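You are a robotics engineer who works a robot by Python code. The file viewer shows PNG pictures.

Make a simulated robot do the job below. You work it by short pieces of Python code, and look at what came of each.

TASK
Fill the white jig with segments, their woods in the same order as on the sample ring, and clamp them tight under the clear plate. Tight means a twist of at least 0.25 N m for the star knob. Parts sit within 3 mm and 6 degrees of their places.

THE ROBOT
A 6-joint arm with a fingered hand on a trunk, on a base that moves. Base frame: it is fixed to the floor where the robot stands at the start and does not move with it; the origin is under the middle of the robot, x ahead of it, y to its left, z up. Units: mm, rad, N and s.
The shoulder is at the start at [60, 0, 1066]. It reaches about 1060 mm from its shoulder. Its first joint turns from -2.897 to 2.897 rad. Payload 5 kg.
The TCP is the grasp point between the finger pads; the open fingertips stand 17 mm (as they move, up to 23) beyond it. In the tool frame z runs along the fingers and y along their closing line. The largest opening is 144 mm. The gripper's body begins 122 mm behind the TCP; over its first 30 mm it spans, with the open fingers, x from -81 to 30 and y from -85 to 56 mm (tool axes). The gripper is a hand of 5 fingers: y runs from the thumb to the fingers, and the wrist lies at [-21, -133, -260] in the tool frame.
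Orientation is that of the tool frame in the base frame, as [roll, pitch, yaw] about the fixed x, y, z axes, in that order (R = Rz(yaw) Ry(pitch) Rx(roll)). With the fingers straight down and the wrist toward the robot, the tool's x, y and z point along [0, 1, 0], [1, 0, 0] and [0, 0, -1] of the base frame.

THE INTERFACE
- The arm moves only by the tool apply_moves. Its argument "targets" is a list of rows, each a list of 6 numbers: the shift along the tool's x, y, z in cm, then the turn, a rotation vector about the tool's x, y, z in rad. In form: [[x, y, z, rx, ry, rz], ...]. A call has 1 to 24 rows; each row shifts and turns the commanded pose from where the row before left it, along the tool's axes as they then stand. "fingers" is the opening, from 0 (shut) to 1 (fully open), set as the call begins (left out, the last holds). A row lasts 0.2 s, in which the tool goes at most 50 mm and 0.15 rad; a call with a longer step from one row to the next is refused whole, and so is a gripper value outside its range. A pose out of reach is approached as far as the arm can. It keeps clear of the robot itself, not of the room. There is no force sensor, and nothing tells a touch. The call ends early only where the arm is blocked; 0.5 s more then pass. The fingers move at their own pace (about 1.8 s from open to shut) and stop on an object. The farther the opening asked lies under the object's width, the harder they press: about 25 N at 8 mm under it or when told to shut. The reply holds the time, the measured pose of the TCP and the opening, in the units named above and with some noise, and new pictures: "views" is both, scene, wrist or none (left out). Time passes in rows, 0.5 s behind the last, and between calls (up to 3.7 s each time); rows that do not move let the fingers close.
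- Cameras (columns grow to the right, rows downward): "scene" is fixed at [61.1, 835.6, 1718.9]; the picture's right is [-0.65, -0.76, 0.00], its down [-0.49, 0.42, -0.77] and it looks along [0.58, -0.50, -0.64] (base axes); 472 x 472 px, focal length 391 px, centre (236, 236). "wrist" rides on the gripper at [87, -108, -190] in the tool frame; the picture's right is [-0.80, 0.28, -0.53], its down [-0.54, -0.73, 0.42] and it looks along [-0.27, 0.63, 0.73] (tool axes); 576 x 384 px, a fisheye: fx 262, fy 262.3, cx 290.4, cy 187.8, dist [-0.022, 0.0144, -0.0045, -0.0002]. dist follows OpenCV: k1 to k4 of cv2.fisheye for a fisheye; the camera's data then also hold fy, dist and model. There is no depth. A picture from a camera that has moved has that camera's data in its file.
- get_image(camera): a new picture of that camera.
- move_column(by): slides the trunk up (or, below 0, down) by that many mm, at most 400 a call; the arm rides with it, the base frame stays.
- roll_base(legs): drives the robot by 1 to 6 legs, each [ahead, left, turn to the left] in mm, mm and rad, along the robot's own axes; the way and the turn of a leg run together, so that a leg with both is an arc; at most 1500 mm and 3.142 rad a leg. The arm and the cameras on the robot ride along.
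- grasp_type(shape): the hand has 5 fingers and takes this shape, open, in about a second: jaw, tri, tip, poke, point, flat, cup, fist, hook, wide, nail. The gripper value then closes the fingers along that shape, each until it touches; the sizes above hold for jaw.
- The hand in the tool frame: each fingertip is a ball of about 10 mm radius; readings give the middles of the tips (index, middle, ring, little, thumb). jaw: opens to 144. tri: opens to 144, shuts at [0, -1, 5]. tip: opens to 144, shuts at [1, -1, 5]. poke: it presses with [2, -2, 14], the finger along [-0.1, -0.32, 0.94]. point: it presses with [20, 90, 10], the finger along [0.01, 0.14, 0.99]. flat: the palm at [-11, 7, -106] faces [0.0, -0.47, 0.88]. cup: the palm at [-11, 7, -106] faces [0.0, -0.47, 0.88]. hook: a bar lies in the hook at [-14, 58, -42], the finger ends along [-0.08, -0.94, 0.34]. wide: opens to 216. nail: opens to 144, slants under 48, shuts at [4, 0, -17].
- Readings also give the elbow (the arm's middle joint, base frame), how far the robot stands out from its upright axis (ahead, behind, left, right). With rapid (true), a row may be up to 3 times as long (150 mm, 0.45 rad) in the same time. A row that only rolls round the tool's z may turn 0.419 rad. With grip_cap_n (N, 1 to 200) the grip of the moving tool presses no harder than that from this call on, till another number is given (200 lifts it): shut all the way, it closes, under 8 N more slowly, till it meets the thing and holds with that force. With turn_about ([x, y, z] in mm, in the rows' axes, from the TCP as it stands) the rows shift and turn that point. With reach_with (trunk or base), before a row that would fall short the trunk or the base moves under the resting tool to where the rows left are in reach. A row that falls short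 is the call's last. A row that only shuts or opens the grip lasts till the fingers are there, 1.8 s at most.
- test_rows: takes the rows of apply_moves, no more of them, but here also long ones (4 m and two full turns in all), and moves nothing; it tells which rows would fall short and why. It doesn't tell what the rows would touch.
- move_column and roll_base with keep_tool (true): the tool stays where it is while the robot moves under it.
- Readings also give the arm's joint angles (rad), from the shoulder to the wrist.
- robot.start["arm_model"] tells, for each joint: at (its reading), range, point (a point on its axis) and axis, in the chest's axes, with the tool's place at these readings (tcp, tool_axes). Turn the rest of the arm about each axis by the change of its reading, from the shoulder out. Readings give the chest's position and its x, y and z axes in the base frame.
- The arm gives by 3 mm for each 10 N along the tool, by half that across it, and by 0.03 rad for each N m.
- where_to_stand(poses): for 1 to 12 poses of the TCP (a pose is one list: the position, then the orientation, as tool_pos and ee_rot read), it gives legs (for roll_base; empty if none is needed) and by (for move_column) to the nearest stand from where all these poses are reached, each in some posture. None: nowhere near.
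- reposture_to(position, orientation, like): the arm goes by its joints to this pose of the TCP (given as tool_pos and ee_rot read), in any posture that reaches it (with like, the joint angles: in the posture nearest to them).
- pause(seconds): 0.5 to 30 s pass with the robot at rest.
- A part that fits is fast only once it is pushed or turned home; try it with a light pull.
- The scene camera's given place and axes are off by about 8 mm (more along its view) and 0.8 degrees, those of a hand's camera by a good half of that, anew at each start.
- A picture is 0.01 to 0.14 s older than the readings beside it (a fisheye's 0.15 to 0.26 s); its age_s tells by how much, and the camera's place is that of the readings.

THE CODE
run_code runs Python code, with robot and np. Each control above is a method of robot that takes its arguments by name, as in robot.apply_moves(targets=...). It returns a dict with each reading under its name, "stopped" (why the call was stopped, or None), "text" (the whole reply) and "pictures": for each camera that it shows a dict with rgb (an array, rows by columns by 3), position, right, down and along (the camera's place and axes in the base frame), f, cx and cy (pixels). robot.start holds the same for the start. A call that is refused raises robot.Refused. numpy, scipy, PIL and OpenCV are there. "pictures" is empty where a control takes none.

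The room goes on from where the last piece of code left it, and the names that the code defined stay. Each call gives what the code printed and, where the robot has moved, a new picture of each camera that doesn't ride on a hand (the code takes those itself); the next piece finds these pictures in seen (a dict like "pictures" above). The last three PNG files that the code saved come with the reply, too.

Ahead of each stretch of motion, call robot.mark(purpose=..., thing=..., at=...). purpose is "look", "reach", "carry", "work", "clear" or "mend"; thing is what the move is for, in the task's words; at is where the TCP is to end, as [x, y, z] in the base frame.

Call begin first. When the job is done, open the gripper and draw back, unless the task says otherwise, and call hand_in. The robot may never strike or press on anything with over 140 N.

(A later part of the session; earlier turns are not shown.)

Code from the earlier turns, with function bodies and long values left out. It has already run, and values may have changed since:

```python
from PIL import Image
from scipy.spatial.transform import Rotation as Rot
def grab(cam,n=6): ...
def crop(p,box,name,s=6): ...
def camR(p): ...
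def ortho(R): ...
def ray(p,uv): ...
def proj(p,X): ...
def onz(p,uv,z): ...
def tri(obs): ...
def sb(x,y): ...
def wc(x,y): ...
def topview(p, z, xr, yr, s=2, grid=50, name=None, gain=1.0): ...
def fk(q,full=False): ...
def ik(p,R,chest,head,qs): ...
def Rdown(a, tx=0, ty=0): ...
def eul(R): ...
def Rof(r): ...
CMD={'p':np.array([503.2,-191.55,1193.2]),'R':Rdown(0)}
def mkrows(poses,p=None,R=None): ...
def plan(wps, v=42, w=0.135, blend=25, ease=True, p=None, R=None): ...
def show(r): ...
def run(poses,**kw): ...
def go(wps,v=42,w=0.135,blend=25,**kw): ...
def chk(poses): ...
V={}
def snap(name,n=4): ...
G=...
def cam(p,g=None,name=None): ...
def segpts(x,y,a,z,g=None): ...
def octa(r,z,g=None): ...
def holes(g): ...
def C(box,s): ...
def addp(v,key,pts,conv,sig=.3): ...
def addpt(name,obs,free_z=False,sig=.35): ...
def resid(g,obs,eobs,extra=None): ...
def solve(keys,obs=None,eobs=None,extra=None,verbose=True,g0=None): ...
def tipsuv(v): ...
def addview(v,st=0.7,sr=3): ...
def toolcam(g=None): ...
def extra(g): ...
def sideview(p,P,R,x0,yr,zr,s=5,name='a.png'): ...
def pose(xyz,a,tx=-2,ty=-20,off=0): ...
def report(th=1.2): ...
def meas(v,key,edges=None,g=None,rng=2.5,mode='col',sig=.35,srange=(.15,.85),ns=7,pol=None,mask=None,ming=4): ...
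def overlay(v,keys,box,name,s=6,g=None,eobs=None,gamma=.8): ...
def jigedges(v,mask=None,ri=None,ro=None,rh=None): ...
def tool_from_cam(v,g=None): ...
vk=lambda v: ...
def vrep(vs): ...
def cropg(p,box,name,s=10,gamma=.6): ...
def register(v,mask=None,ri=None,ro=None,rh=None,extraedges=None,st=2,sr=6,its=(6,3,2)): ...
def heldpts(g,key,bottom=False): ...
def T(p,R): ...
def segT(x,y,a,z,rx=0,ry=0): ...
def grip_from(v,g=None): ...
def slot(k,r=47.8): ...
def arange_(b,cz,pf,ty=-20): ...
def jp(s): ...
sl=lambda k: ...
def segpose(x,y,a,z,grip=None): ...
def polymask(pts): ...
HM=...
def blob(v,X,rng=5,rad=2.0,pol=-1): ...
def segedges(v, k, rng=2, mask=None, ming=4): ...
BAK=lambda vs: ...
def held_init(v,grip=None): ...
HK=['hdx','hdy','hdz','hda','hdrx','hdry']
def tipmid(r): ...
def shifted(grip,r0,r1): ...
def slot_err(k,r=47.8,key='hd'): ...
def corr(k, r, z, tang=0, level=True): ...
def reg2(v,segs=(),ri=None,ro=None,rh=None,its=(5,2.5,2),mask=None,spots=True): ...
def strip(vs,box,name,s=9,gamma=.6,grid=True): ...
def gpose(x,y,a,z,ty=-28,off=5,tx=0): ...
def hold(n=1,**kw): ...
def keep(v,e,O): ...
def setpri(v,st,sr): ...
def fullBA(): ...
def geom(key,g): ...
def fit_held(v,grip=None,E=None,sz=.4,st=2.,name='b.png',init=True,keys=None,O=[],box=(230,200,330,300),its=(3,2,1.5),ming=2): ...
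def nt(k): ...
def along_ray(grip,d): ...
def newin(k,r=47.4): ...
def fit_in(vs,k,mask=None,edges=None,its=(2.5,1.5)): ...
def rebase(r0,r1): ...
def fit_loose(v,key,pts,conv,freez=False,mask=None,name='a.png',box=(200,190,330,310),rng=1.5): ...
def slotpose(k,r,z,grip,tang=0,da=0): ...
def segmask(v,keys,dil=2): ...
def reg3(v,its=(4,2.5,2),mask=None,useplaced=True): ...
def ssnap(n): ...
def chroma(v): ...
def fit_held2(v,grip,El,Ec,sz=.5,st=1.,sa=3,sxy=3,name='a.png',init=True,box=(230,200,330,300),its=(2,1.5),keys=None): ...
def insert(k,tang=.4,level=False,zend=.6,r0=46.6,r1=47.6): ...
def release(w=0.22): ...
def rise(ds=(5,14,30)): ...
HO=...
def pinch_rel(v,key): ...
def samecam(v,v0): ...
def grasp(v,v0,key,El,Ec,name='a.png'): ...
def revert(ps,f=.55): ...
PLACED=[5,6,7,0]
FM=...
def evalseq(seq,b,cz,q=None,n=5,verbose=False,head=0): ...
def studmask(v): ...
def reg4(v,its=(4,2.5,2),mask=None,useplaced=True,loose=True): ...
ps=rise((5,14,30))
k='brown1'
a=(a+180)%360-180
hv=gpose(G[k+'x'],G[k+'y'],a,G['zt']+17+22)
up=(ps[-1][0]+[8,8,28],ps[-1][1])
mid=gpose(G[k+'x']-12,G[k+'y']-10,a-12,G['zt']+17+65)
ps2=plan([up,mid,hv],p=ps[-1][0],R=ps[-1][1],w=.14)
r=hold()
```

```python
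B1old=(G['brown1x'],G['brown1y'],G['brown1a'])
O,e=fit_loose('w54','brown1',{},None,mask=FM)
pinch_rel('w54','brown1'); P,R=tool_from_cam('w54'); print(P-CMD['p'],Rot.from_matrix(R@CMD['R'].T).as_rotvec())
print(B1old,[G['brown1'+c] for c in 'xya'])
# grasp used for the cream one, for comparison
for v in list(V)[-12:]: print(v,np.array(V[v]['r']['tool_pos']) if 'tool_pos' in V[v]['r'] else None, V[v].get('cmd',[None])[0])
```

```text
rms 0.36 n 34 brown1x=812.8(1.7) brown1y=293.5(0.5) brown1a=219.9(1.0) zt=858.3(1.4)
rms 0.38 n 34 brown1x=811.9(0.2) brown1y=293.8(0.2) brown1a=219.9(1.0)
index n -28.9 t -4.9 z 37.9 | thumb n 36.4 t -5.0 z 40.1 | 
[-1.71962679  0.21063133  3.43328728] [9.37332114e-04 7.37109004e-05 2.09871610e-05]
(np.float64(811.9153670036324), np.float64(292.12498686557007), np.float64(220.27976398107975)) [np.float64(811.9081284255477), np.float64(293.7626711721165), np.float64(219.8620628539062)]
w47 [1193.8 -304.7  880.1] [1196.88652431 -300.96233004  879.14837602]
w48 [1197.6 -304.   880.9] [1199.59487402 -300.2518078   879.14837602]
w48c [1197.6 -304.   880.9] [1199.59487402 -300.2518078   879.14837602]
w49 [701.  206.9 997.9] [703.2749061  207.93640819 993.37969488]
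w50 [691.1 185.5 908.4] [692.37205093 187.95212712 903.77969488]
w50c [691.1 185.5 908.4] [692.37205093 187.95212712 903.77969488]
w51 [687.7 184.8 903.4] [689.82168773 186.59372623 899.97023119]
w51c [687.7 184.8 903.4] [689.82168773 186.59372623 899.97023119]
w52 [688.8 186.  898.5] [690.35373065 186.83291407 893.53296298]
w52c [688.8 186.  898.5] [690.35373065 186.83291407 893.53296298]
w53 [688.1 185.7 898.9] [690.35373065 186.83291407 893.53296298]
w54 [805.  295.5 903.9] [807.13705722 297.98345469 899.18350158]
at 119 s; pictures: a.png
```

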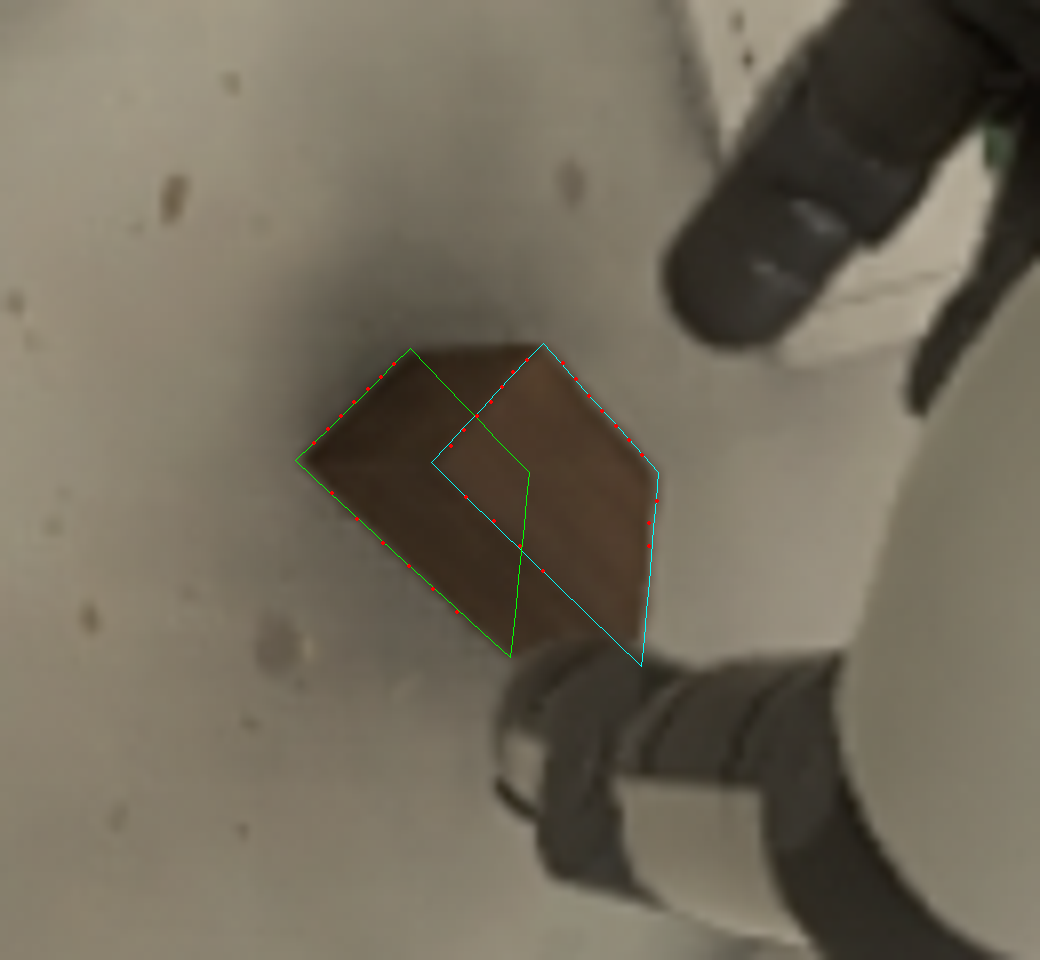

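```python
a=np.radians(G['brown1a']);n=np.array([np.cos(a),np.sin(a),0])
dR=Rot.from_euler('z',-.3,degrees=True).as_matrix()
tg=(CMD['p']-3.4*n+[0,0,-21.9],dR@CMD['R'])
r=run([(tg[0]+[0,0,10],tg[1]),(tg[0]+[0,0,2],tg[1]),tg]);r=hold();snap('w55');addview('w55',2,6)
e=segedges('w55','brown1',3,HO,ming=2.5)
for rg in (3,2,1.5):
    e=segedges('w55','brown1',rg,FM,ming=2.5);solve(vk('w55'),[],e,verbose=False)
vrep(['w55']);pinch_rel('w55','brown1');overlay('w55',['brown1','brown1_b'],(200,190,330,310),'a.png',8,eobs=e,gamma=.6)
```

```text
t 119.4 pos [808.0, 298.5, 880.6] err [-1.7 -1.7  3.3] [-0.001  0.004 -0.004] w 38.1 q [-0.476, 0.211, 0.0, 2.089, -1.316, 0.298, 0.681] stopped None
   tips [0.1, 31.0, 6.3] [-0.4, -34.3, 4.1]
t 119.7 pos [808.0, 298.5, 880.9] err [-1.7 -1.7  3.6] [-0.     0.003 -0.004] w 38.1 q [-0.476, 0.209, 0.0, 2.089, -1.318, 0.297, 0.682] stopped None
   tips [0.1, 31.0, 6.3] [-0.4, -34.3, 4.1]
w55 [-1.4, 0.5, 0.1, -1.8, -0.8, -1.3] tool-cmd [-1.6  0.5  2.2] [-0.001   0.0021 -0.0056] read-cmd [-1.7 -1.7  3.6]
index n -32.5 t -4.7 z 14.8 | thumb n 32.8 t -5.5 z 17.1 |
at 120 s; pictures: scene, a.png
```

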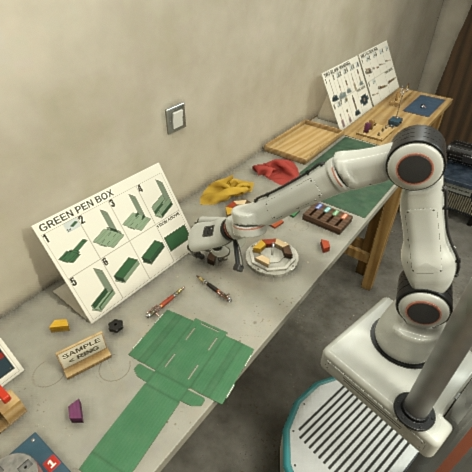

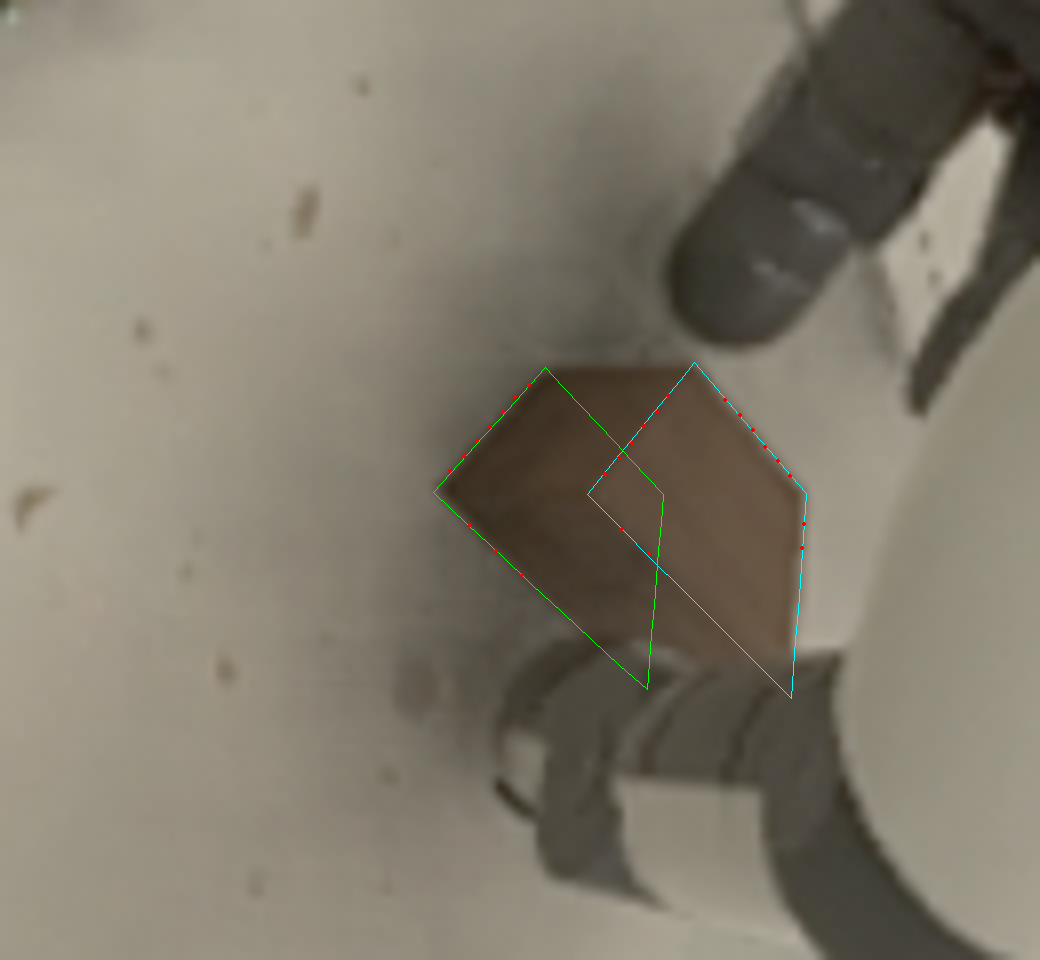

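```python
G56=grasp('w56','w55','brown1',{'hd':[(0,.03,.2),(1,.5,.9),2,3],'hd_b':[(0,.05,.35),3],'hd_v03':[0,(2,.1,.6)]},{})
print([round(float(G[k]),1) for k in HK])
ssnap('s56');crop(V['s56'],(235,225,310,285),'b.png',12)
```

```text
t 120.8 pos [808.1, 298.6, 881.1] err [-1.6 -1.6  3.8] [-0.     0.003 -0.004] w 18.6 q [-0.476, 0.209, 0.0, 2.089, -1.318, 0.297, 0.682] stopped None
   tips [0.8, 17.9, 6.3] [0.5, -22.9, 4.0]
t 121.5 pos [808.1, 298.6, 881.1] err [-1.6 -1.6  3.8] [-0.     0.003 -0.004] w 19.0 q [-0.476, 0.209, 0.0, 2.089, -1.318, 0.297, 0.682] stopped None
   tips [0.8, 17.9, 6.3] [0.5, -22.9, 4.0]
rms 0.57 n 60 hdx=811.1(0.6) hdy=294.3(0.2) hdz=859.0(0.4) hda=219.8(0.6) hdrx=-0.1(0.5) hdry=1.7(0.5)
[[-1.000e-02 -8.700e-01 -4.800e-01 -1.330e+00]
 [-1.000e+00  0.000e+00  2.000e-02 -1.700e+00]
 [-2.000e-02  4.800e-01 -8.700e-01  1.191e+01]
 [ 0.000e+00  0.000e+00  0.000e+00  1.000e+00]] [ 0.65 -2.5   5.15]
[811.1, 294.3, 859.0, 219.8, -0.1, 1.7]
at 122 s; pictures: scene, a.png, b.png
```

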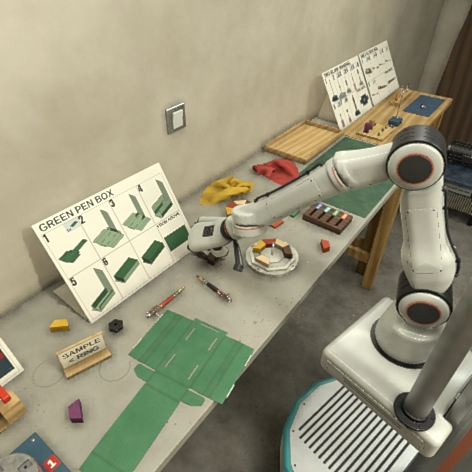

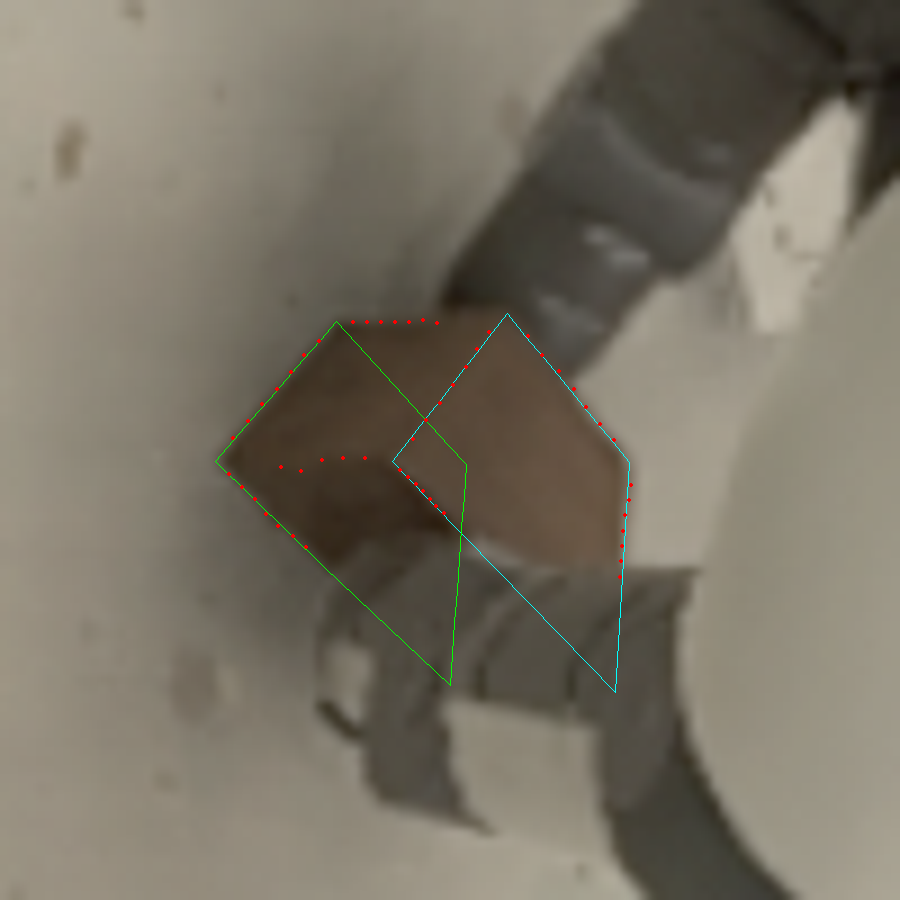

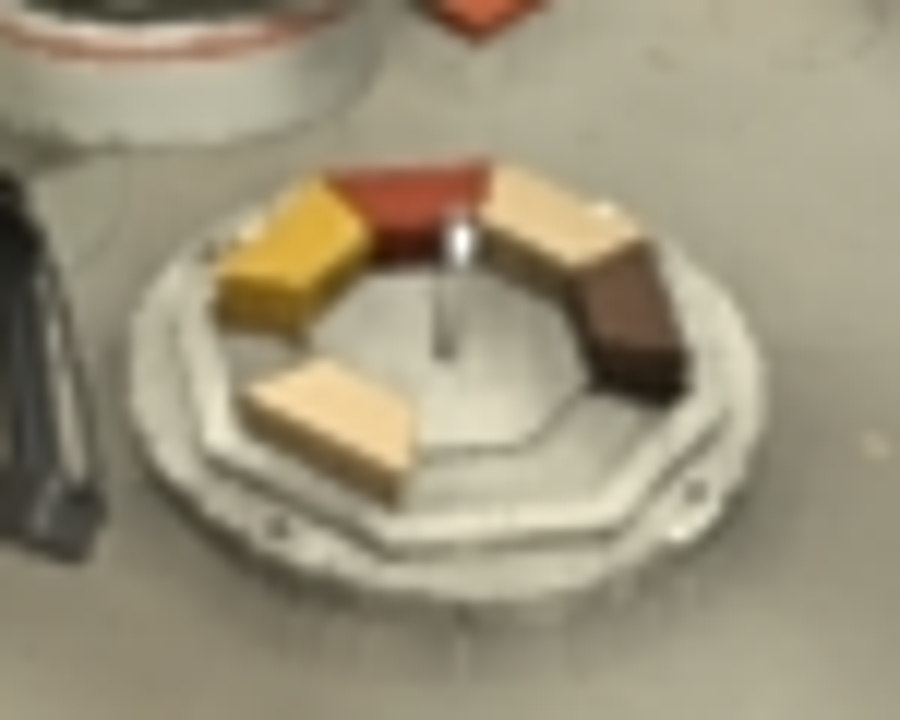

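```python
BIAS=np.array([.6,0,3.4])
hv=slotpose(1,49.5,898.5,G56,tang=0)
up=(CMD['p']+[0,0,32],CMD['R'])
a0=G['hda']
m1=segpose(795,272,a0-35,915,G56)
m2=segpose(765,228,a0-100,922,G56)
m3=slotpose(1,56,916,G56,da=4)
ps=[(CMD['p']+[0,0,8],CMD['R'])]
ps+=plan([up,m1,m2,m3,hv],p=ps[0][0],R=ps[0][1],w=.142,blend=15)
chk(ps);print([p.round(0) for p,_ in ps])
robot.mark(purpose='carry',thing='brown segment',at=[float(x) for x in slotpose(1,47.4,G['zf'],G56)[0]])
r=run(ps);r=hold();snap('w57');reg4('w57');M=fit_held2('w57',G56,{'hd':[(0,.03,.2),(1,.5,.9),2,3],'hd_b':[(0,.05,.35),3],'hd_v03':[0,(2,.1,.6)]},{});slot_err(1,47.4);print([round(float(G[k]),1) for k in HK],np.array(r['tool_pos'])-CMD['p']);print(M.round(2))
overlay('w57',['hd','ri','ro','rh']+['in%d'%k for k in PLACED],(170,150,410,350),'b.png',4,gamma=.7)
```

```text
rows 23 max dq 0.17 max err 0.0 min|q5| 0.3 end q [-0.22  0.73  0.    1.22 -1.27  2.64  1.1 ]
[array([810., 300., 885.]), array([809., 300., 907.]), array([806., 295., 915.]), array([803., 291., 920.]), array([800., 286., 925.]), array([797., 281., 930.]), array([794., 276., 932.]), array([791., 270., 933.]), array([788., 264., 934.]), array([785., 258., 935.]), array([782., 252., 936.]), array([779., 246., 937.]), array([776., 240., 938.]), array([773., 234., 938.]), array([769., 228., 939.]), array([763., 221., 938.]), array([757., 215., 937.]), array([752., 208., 936.]), array([746., 202., 935.]), array([740., 195., 935.]), array([734., 189., 934.]), array([728., 182., 930.]), array([724., 176., 916.])]
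t 126.7 pos [722.7, 176.1, 919.3] err [-1.7 -0.4  3.8] [ 0.004  0.004 -0.006] w 18.3 q [-0.216, 0.719, 0.0, 1.225, -1.276, 2.655, 1.086] stopped None
   tips [1.6, 18.5, 5.8] [0.5, -22.9, 4.0]
t 127.4 pos [722.6, 176.1, 919.1] err [-1.8 -0.4  3.6] [ 0.004  0.004 -0.004] w 17.5 q [-0.218, 0.719, 0.0, 1.225, -1.276, 2.655, 1.086] stopped None
   tips [0.7, 18.6, 6.1] [0.6, -21.5, 4.1]
w57 rms 0.73 147 ['ptC', 'ptB', 'hole', 'hole']
w57 [-0.6, -0.0, -0.3, 2.0, 0.1, 2.1] tool-cmd [ 0.8 -0.   1.8] [-0.0018  0.0038 -0.0016] read-cmd [-1.8 -0.4  3.6]
pred [720.1, 181.4, 896.9, 57.2, -0.1, 0.2]
rms 0.45 n 59 hdx=719.5(0.7) hdy=180.9(0.2) hdz=896.8(0.4) hda=55.5(0.6) hdrx=-0.1(0.5) hdry=-1.1(0.5)
slot 1 radial 1.4 tang 0.0 yaw -1.8 above floor 23.2
[719.5, 180.9, 896.8, 55.5, -0.1, -1.1] [-1.7702256  -0.37001382  3.58456623]
[[ 1.000e-02 -8.700e-01 -5.000e-01 -1.420e+00]
 [-1.000e+00 -3.000e-02  3.000e-02 -8.900e-01]
 [-4.000e-02  5.000e-01 -8.600e-01  1.211e+01]
 [ 0.000e+00  0.000e+00  0.000e+00  1.000e+00]]
at 127 s; pictures: scene, a.png, b.png
```

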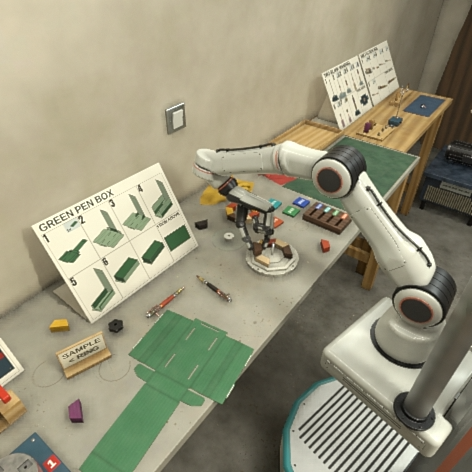

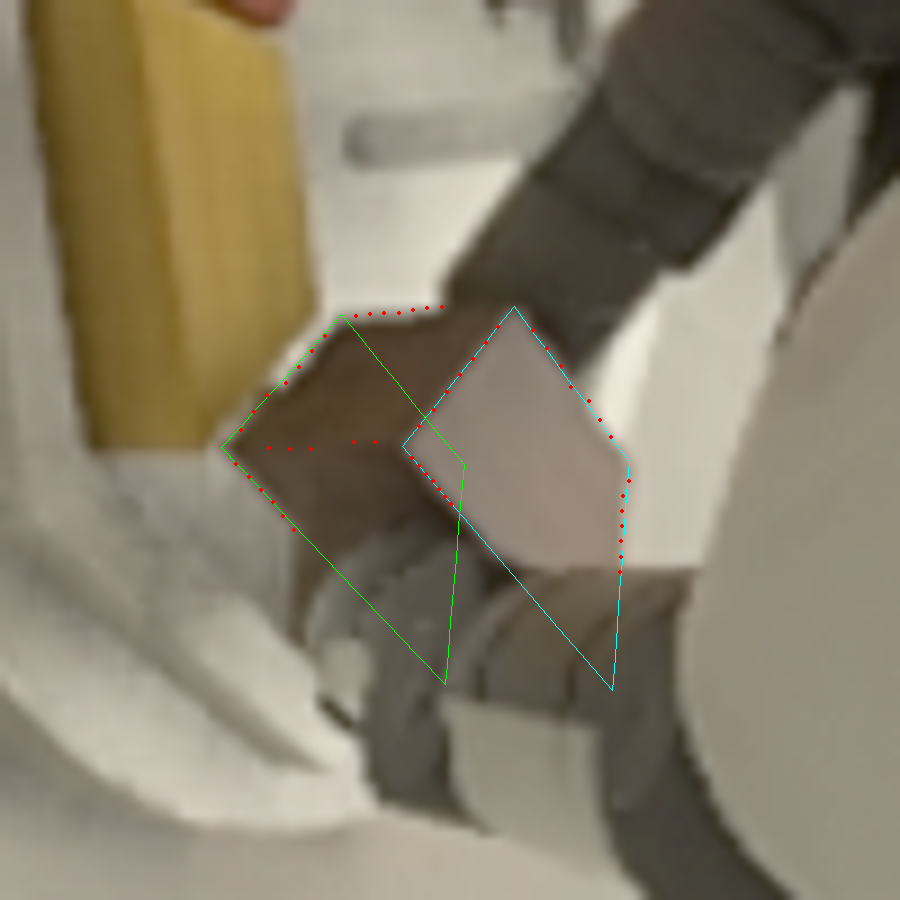

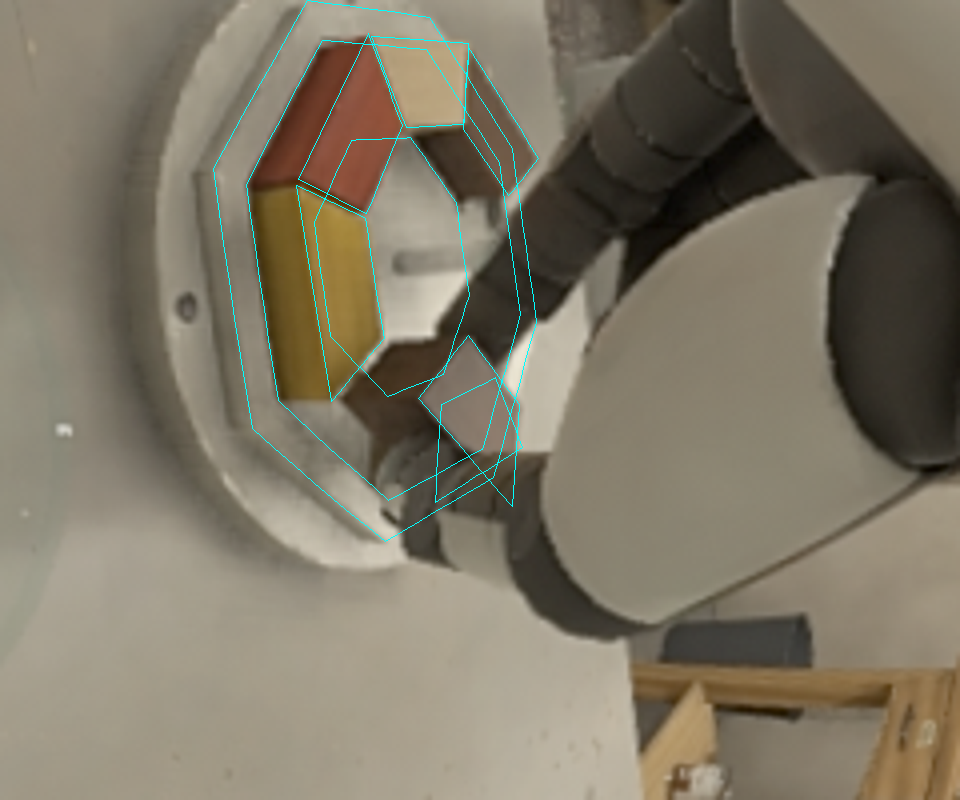

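```python
G57=M
g0=dict(G)
for k in (0,2,5,6,7):
    fit_in(['s56'],k,its=(1.5,1.))
overlay('s56',['in%d'%k for k in PLACED]+['ri'],(240,230,305,280),'a.png',15,gamma=.8)
gs=dict(G);G.update(g0)
for k in (0,2,5,6,7): slot_err(k,47.4,'in%d'%k)
def gaps(k,x,y,a,g=G):
    P=segpts(x,y,a,0,g)[:,:2];out=[]
    for j in ((k-1)%8,(k+1)%8):
        Q=segpts(g['in%dx'%j],g['in%dy'%j],g['in%da'%j],0,g)[:,:2]
        best=None
        for i in (1,3):
            d=Q[(i+1)%4]-Q[i];n=np.array([d[1],-d[0]]);n/=np.linalg.norm(n)
            if n@(Q[i]-Q.mean(0))<0:n=-n
            ds=np.sort((P-Q[i])@n)[:2]
            if best is None or ds[0]>best[0]:best=ds
        out.append(best.round(1))
    return out
for r_ in (47.4,48.5,50,52): print(r_,gaps(1,*slot(1,r_)))
```

```text
rms 0.44 n 28 slot 0 radial -1.2 tang 2.1 yaw -0.7 above floor 0.0
rms 0.41 n 28 slot 2 radial 1.8 tang -0.7 yaw 0.3 above floor 0.0
rms 0.31 n 28 slot 5 radial -0.3 tang -2.1 yaw 0.6 above floor 0.0
rms 0.41 n 28 slot 6 radial -0.7 tang -1.6 yaw 2.0 above floor 0.0
rms 0.37 n 28 slot 7 radial -2.0 tang 0.7 yaw -2.1 above floor 0.0
slot 0 radial 0.7 tang 1.0 yaw 1.1 above floor 0.0
slot 2 radial 0.7 tang -0.9 yaw 1.1 above floor 0.0
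slot 5 radial -0.3 tang -0.8 yaw 1.1 above floor 0.0
slot 6 radial -0.0 tang -0.7 yaw 1.2 above floor 0.0
slot 7 radial 0.4 tang 0.3 yaw 0.5 above floor 0.0
47.4 [array([-0.8, -0.3]), array([-0.4,  0.1])]
48.5 [array([-0.4,  0.1]), array([0. , 0.5])]
50 [array([0.2, 0.7]), array([0.6, 1.1])]
52 [array([0.9, 1.4]), array([1.4, 1.9])]
at 127 s; pictures: a.png
```

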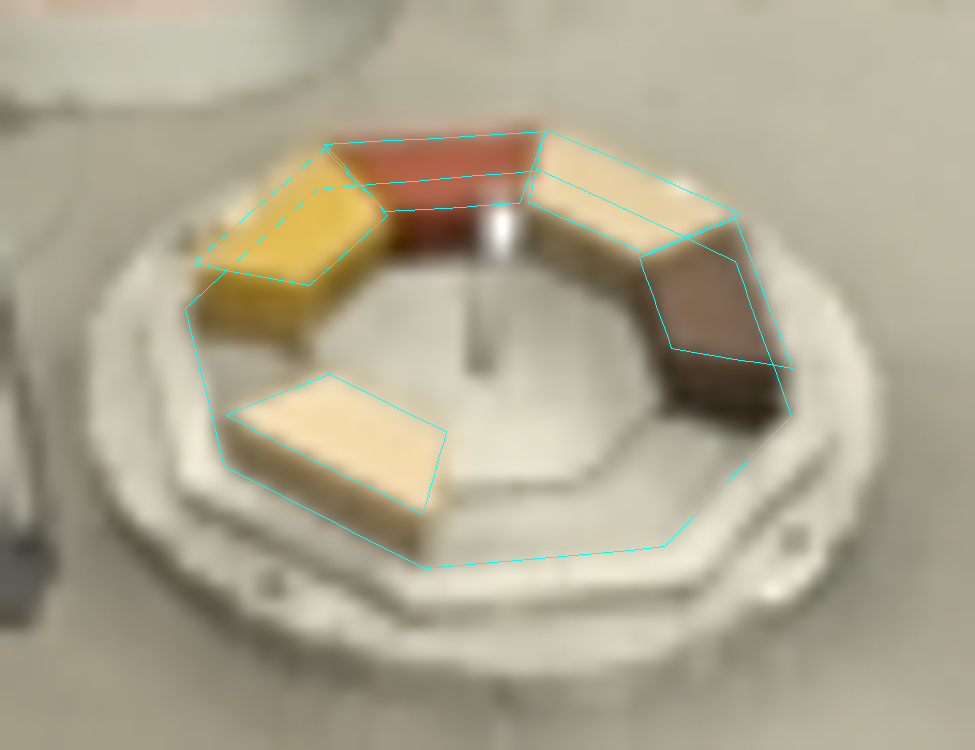

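```python
MEANERR=np.array([-1.8,-1.0,4.0])
ps=revert([corr(1,53,897,tang=.3,level=False),corr(1,53,890,tang=.3,level=False),corr(1,53,883,tang=.3,level=False)])
r=run(ps);r=hold();snap('w58');reg4('w58')
ETOP={'hd':[(0,.03,.2),(1,.5,.9),2,3]}
M=fit_held2('w58',G57,ETOP,{});slot_err(1,47.4);print([round(float(G[k]),1) for k in HK],np.array(r['tool_pos'])-CMD['p']);print(M.round(2))
```

```text
t 128.5 pos [725.5, 179.0, 905.1] err [-1.1 -1.7  3.7] [ 0.002  0.004 -0.001] w 20.1 q [-0.23, 0.738, 0.0, 1.227, -1.248, 2.602, 1.114] stopped None
   tips [0.7, 18.6, 6.1] [0.4, -21.8, 3.9]
t 129.2 pos [725.9, 179.1, 904.8] err [-0.7 -1.6  3.4] [ 0.003  0.003 -0.003] w 17.6 q [-0.23, 0.74, 0.0, 1.225, -1.246, 2.601, 1.115] stopped None
   tips [1.8, 19.2, 5.8] [-0.1, -21.7, 3.6]
w58 rms 0.68 125 ['ptC', 'ptB', 'hole', 'hole']
w58 [-1.1, -1.1, -0.1, 1.0, 1.2, 3.2] tool-cmd [ 0.4 -1.8  2.7] [-0.0031  0.0042 -0.0029] read-cmd [-0.7 -1.6  3.4]
pred [721.3, 183.1, 883.7, 57.2, -0.2, -1.1]
rms 0.32 n 33 hdx=721.9(0.8) hdy=183.3(0.3) hdz=883.7(0.5) hda=60.0(1.0) hdrx=-1.0(0.9) hdry=-1.1(0.5)
slot 1 radial 4.7 tang -0.7 yaw 2.7 above floor 10.1
[721.9, 183.3, 883.7, 60.0, -1.0, -1.1] [-0.68327787 -1.59428805  3.35182688]
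[[-3.000e-02 -8.600e-01 -5.100e-01 -1.030e+00]
 [-1.000e+00  2.000e-02  2.000e-02 -1.420e+00]
 [-1.000e-02  5.100e-01 -8.600e-01  1.187e+01]
 [ 0.000e+00  0.000e+00  0.000e+00  1.000e+00]]
at 129 s; pictures: scene, a.png
```

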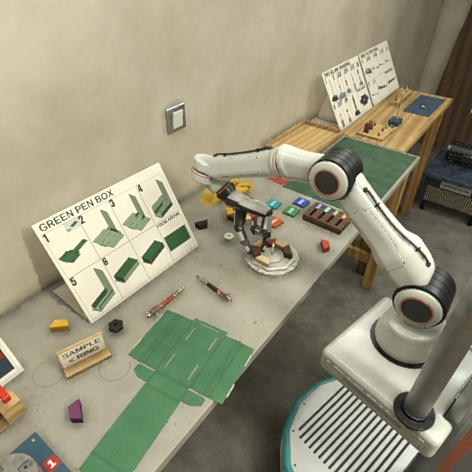

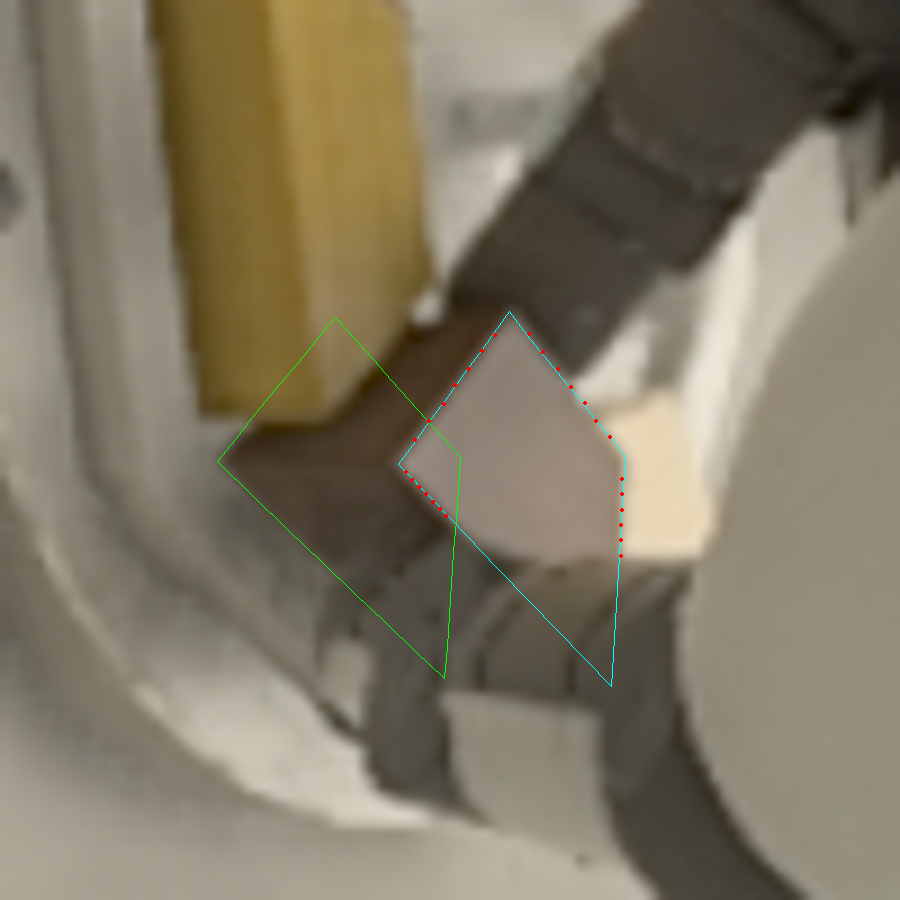

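```python
G58=M;G['hda']=58.6
ps=[corr(1,49.5,882.8,tang=0,level=False),corr(1,46.9,882,tang=0,level=False)]
r=run(ps);r=hold();snap('w59');reg4('w59')
M=fit_held2('w59',G58,ETOP,{});slot_err(1,47.4);print([round(float(G[k]),1) for k in HK],np.array(r['tool_pos'])-CMD['p']);print(M.round(2))
overlay('w59',['hd','ri','ro','rh']+['in%d'%k for k in PLACED],(170,150,410,350),'b.png',4,gamma=.7)
```

```text
t 130.1 pos [721.1, 173.5, 904.4] err [-2.  -3.1  4.6] [ 0.     0.005 -0.004] w 19.0 q [-0.22, 0.731, 0.0, 1.244, -1.222, 2.583, 1.143] stopped None
   tips [0.8, 18.1, 6.2] [-0.1, -21.7, 3.6]
t 130.8 pos [721.1, 173.7, 904.4] err [-2.  -2.9  4.6] [ 0.001  0.006 -0.002] w 17.8 q [-0.22, 0.731, 0.0, 1.244, -1.223, 2.583, 1.143] stopped None
   tips [0.8, 18.1, 6.2] [-0.1, -21.7, 3.6]
w59 rms 0.94 128 ['ptC', 'ptB', 'hole', 'hole']
w59 [-0.6, 1.1, 0.9, 5.5, 2.5, 2.3] tool-cmd [-0.  -1.9  2.2] [-0.0052  0.0075  0.0007] read-cmd [-2.  -2.9  4.6]
pred [718.1, 179.2, 881.4, 58.9, -1.2, -0.9]
rms 0.38 n 34 hdx=718.2(0.8) hdy=178.7(0.3) hdz=881.4(0.5) hda=58.2(1.0) hdrx=-1.3(0.8) hdry=-1.3(0.5)
slot 1 radial -1.2 tang -0.0 yaw 0.9 above floor 7.8
[718.2, 178.7, 881.4, 58.2, -1.3, -1.3] [-2.04424019 -2.86338491  4.62649643]
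[[-2.000e-02 -8.600e-01 -5.100e-01 -7.000e-01]
 [-1.000e+00  1.000e-02  2.000e-02 -1.070e+00]
 [-2.000e-02  5.200e-01 -8.600e-01  1.175e+01]
 [ 0.000e+00  0.000e+00  0.000e+00  1.000e+00]]
at 131 s; pictures: scene, a.png, b.png
```

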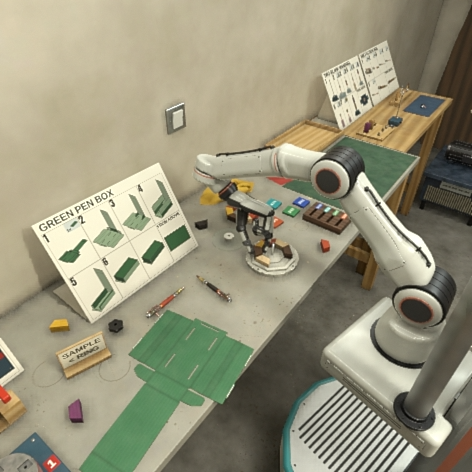

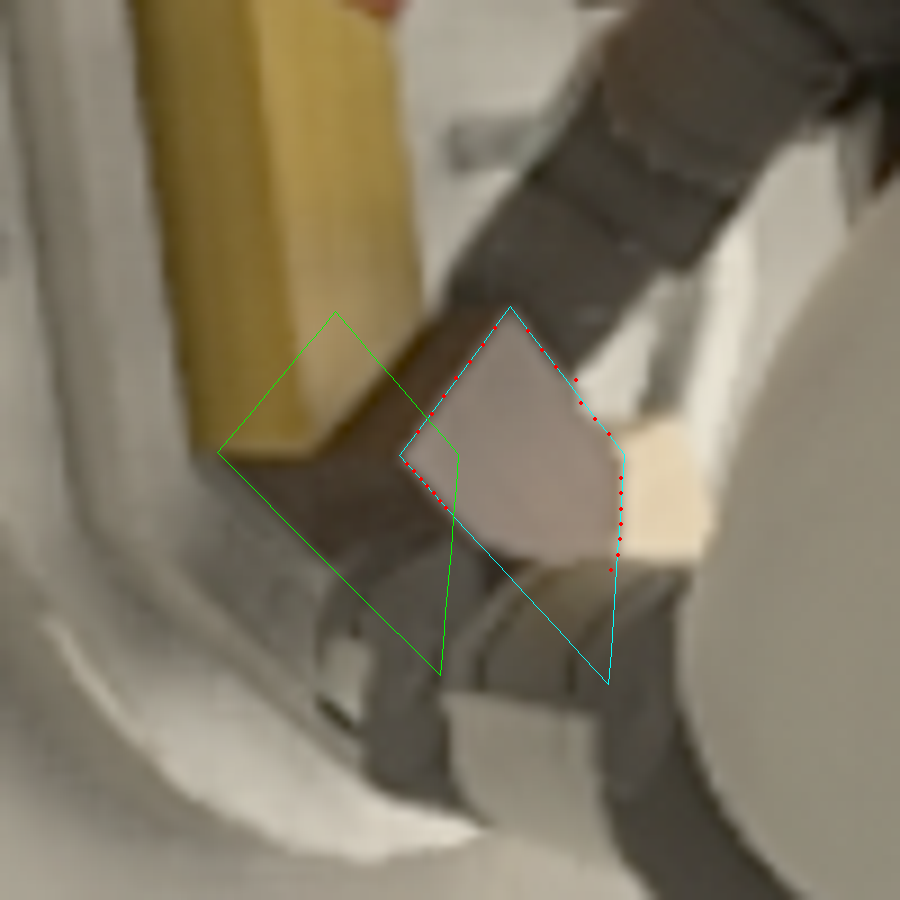

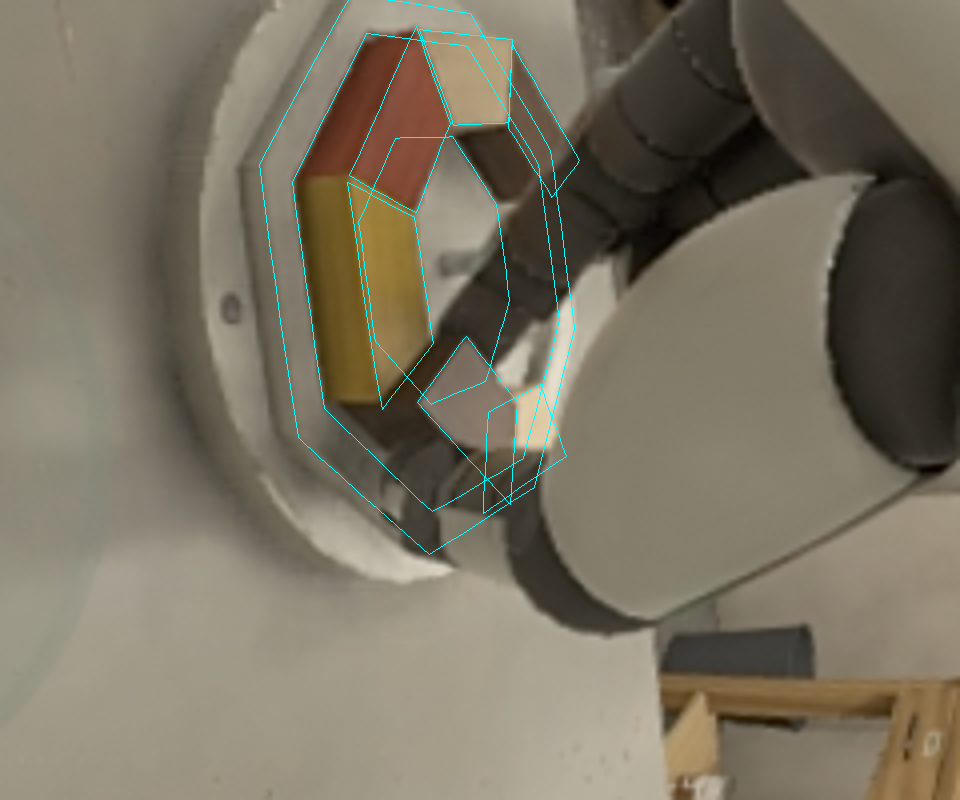

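```python
reg4('w59',useplaced=False)
for k in (0,7,6): fit_in(['w59'],k)
reg4('w59')
M=fit_held2('w59',G58,ETOP,{});slot_err(1,47.4);print([round(float(G[k]),1) for k in HK])
overlay('w59',['hd','ri','ro','rh']+['in%d'%k for k in PLACED],(170,150,410,350),'b.png',4,gamma=.7)
```

```text
w59 rms 0.88 63 ['ptC', 'ptB', 'hole', 'hole']
w59 [-0.0, -0.3, 0.8, 2.2, 1.3, 1.3] tool-cmd [ 0.2 -2.4  2.7] [-0.0024  0.0065 -0.0015] read-cmd [-2.  -2.9  4.6]
rms 0.30 n 18 slot 0 radial 0.3 tang -0.9 yaw -0.8 above floor 0.0
rms 0.62 n 27 slot 7 radial 0.2 tang -0.8 yaw 0.4 above floor 0.0
rms 0.68 n 28 slot 6 radial 0.4 tang -0.9 yaw 1.0 above floor 0.0
w59 rms 0.72 128 ['ptC', 'ptB', 'hole', 'hole']
w59 [-0.3, -0.3, 0.6, 2.0, 1.9, 1.6] tool-cmd [ 0.3 -2.3  2.6] [-0.0026  0.0071 -0.0019] read-cmd [-2.  -2.9  4.6]
pred [718.5, 178.8, 881.9, 58.8, -1.0, -0.9]
rms 0.38 n 34 hdx=718.6(0.8) hdy=178.3(0.3) hdz=881.9(0.5) hda=58.1(1.0) hdrx=-1.2(0.8) hdry=-1.3(0.5)
slot 1 radial -1.3 tang -0.5 yaw 0.8 above floor 8.3
[718.6, 178.3, 881.9, 58.1, -1.2, -1.3]
at 131 s; pictures: a.png, b.png
```

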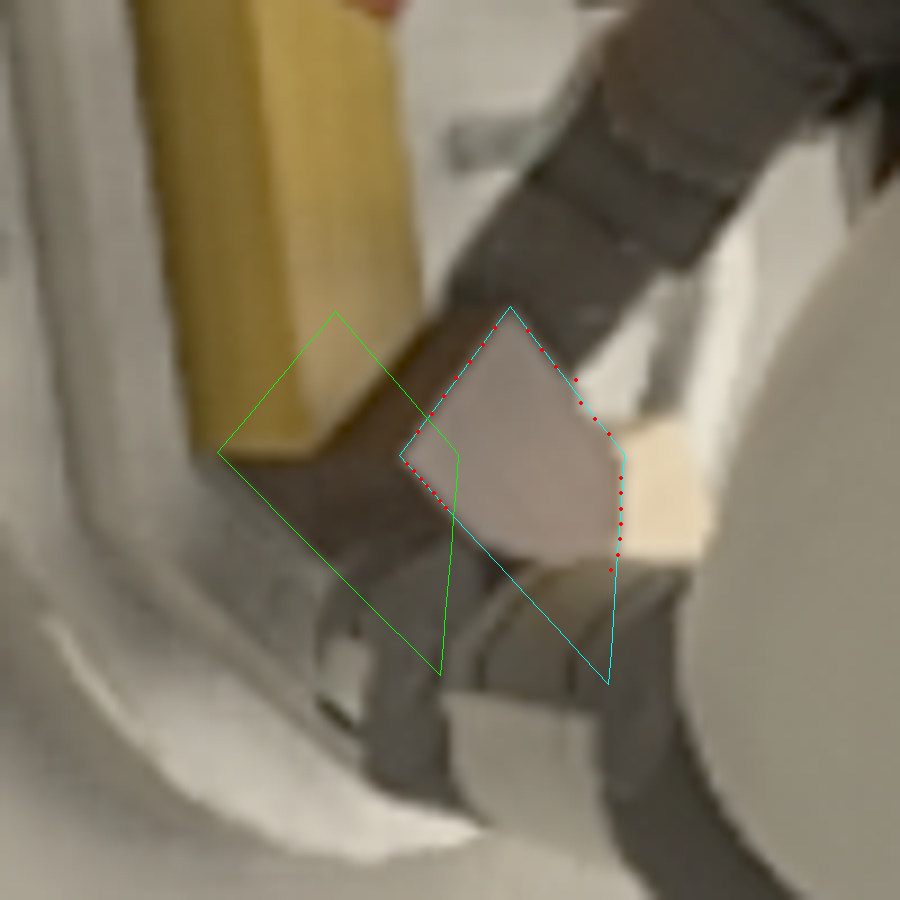

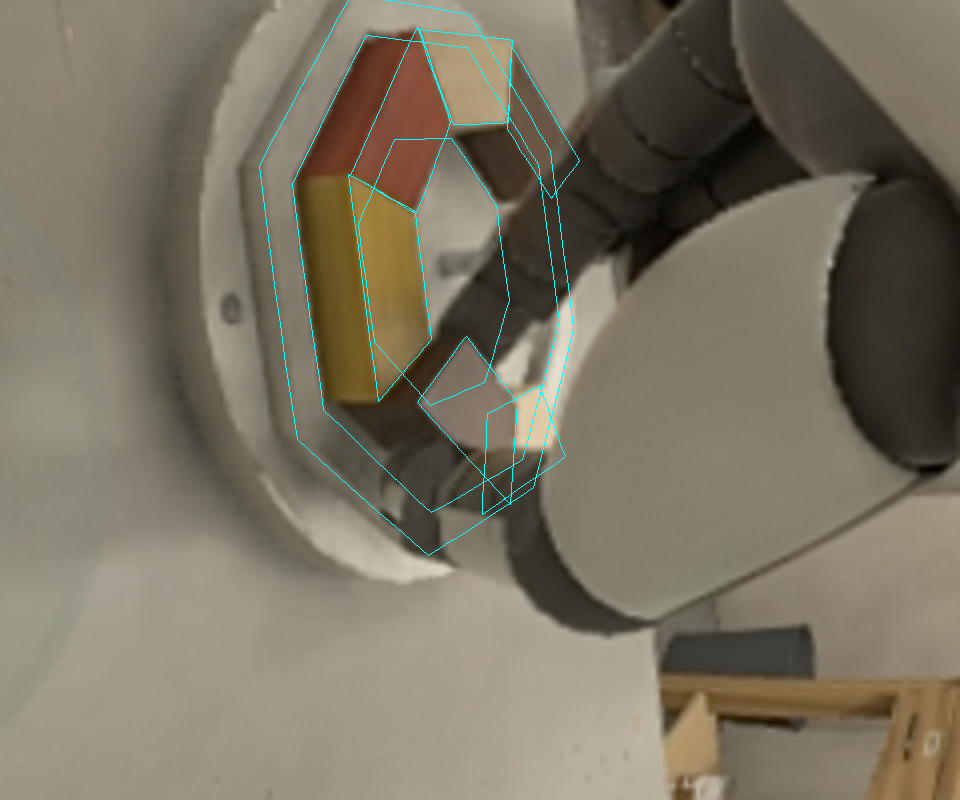

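```python
G59=M
ps=[corr(1,46.7,G['zf']+5,tang=-.3,level=False),corr(1,47.4,G['zf']+3.6,tang=-.3,level=False),corr(1,47.4,G['zf']+1.4,tang=-.3,level=False)]
r=run(ps);r=hold();snap('w60');reg4('w60')
M=fit_held2('w60',G59,ETOP,{});slot_err(1,47.4);print([round(float(G[k]),1) for k in HK],np.array(r['tool_pos'])-CMD['p']);print(M.round(2))
```

```text
t 131.9 pos [721.9, 174.9, 896.6] err [-1.7 -2.9  3.7] [-0.002  0.009 -0.004] w 20.0 q [-0.218, 0.744, 0.0, 1.244, -1.201, 2.567, 1.169] stopped None
   tips [0.8, 18.1, 6.2] [-0.1, -21.7, 3.6]
t 133.4 pos [721.7, 175.4, 896.5] err [-1.9 -2.4  3.6] [-0.001  0.006 -0.002] w 20.3 q [-0.218, 0.742, 0.0, 1.246, -1.197, 2.564, 1.173] stopped None
   tips [0.2, 19.4, 5.9] [-0.1, -21.7, 3.6]
w60 rms 0.8 123 ['ptC', 'ptB', 'hole', 'hole']
w60 [-1.7, -2.5, 0.1, 4.0, 0.4, 2.2] tool-cmd [-0.5 -2.2  2. ] [-0.0053  0.0059 -0.0005] read-cmd [-1.9 -2.4  3.6]
pred [718.3, 179.6, 874.3, 57.4, -1.3, -1.4]
rms 0.18 n 33 hdx=717.8(0.8) hdy=179.6(0.3) hdz=874.3(0.5) hda=57.4(1.0) hdrx=-1.3(0.7) hdry=-1.6(0.5)
slot 1 radial -0.6 tang 0.8 yaw 0.1 above floor 0.7
[717.8, 179.6, 874.3, 57.4, -1.3, -1.6] [-1.92904894 -2.35279385  3.60337544]
[[-2.000e-02 -8.600e-01 -5.200e-01 -1.030e+00]
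 [-1.000e+00  1.000e-02  3.000e-02 -8.200e-01]
 [-2.000e-02  5.200e-01 -8.600e-01  1.194e+01]
 [ 0.000e+00  0.000e+00  0.000e+00  1.000e+00]]
at 133 s; pictures: scene, a.png
```

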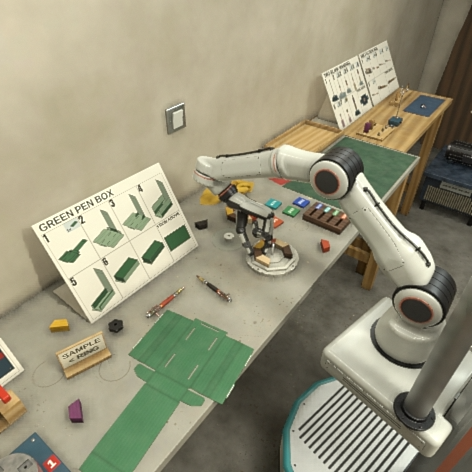

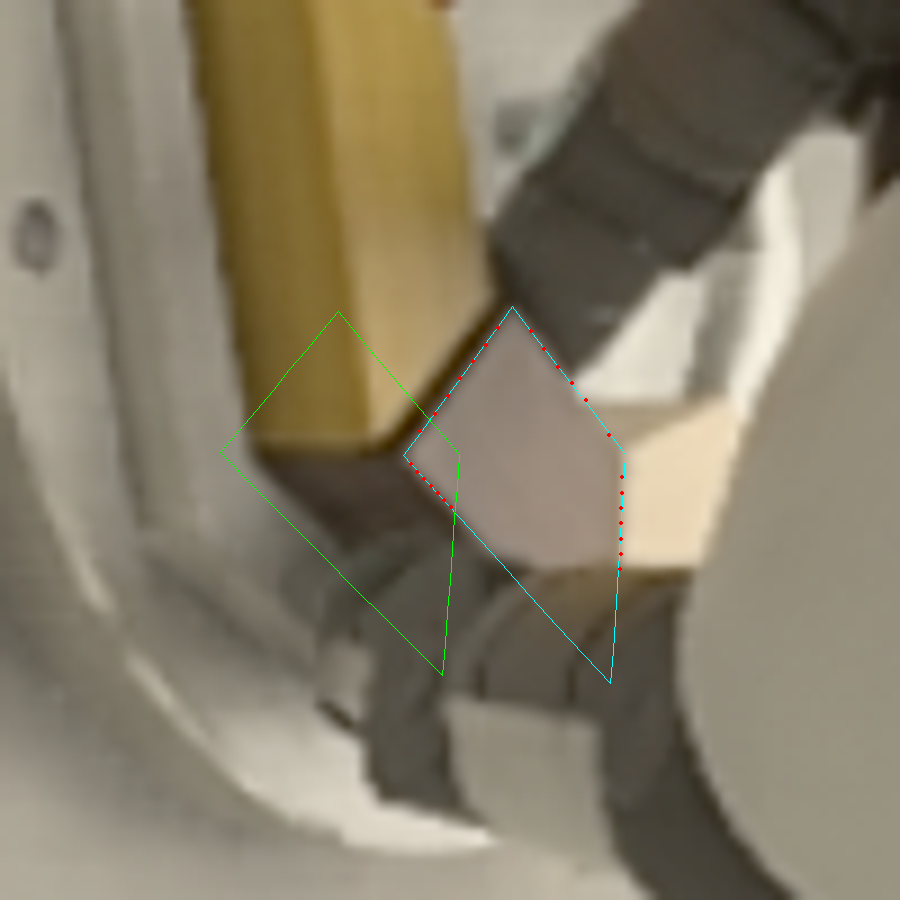

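```python
robot.mark(purpose='clear',thing='brown segment',at=[722,176,927])
r=release(0.21);r=hold();snap('w61');reg4('w61',mask=HO|HM);newin(1)
Z=np.zeros((384,576),bool)
fit_in(['w61'],1,mask=Z,edges=[(0,.03,.4),(1,.5,.9),2,3]);PLACED.append(1)
overlay('w61',['in1','in2','in0','ri','rh'],(200,170,350,320),'a.png',6,gamma=.6); print(r['fingertips'])
```

```text
t 134.9 pos [722.4, 175.8, 897.1] err [-1.2 -2.   4.2] [-0.001  0.007 -0.004] w 32.3 q [-0.218, 0.745, 0.0, 1.244, -1.199, 2.566, 1.171] stopped None
   tips [0.1, 24.6, 6.1] [-0.5, -29.5, 3.4]
t 135.6 pos [722.6, 175.7, 897.0] err [-1.  -2.1  4.1] [-0.001  0.007 -0.003] w 32.7 q [-0.218, 0.744, 0.0, 1.244, -1.196, 2.562, 1.175] stopped None
   tips [1.2, 18.7, 3.5] [0.1, -22.9, 2.9]
w61 rms 0.76 122 ['ptC', 'ptB', 'hole', 'hole']
w61 [-1.7, -1.7, -0.9, 1.9, 1.5, 1.6] tool-cmd [ 0.5 -2.   1.7] [-0.0029  0.0078 -0.0039] read-cmd [-1.  -2.1  4.1]
rms 0.32 n 27 slot 1 radial 0.3 tang 0.5 yaw -0.4 above floor 0.0
[[1.2, 18.7, 3.5], [-11.1, -5.7, -73.5], [-35.9, -10.1, -83.6], [-51.3, -10.7, -93.3], [0.1, -22.9, 2.9]]
at 136 s; pictures: scene, a.png
```

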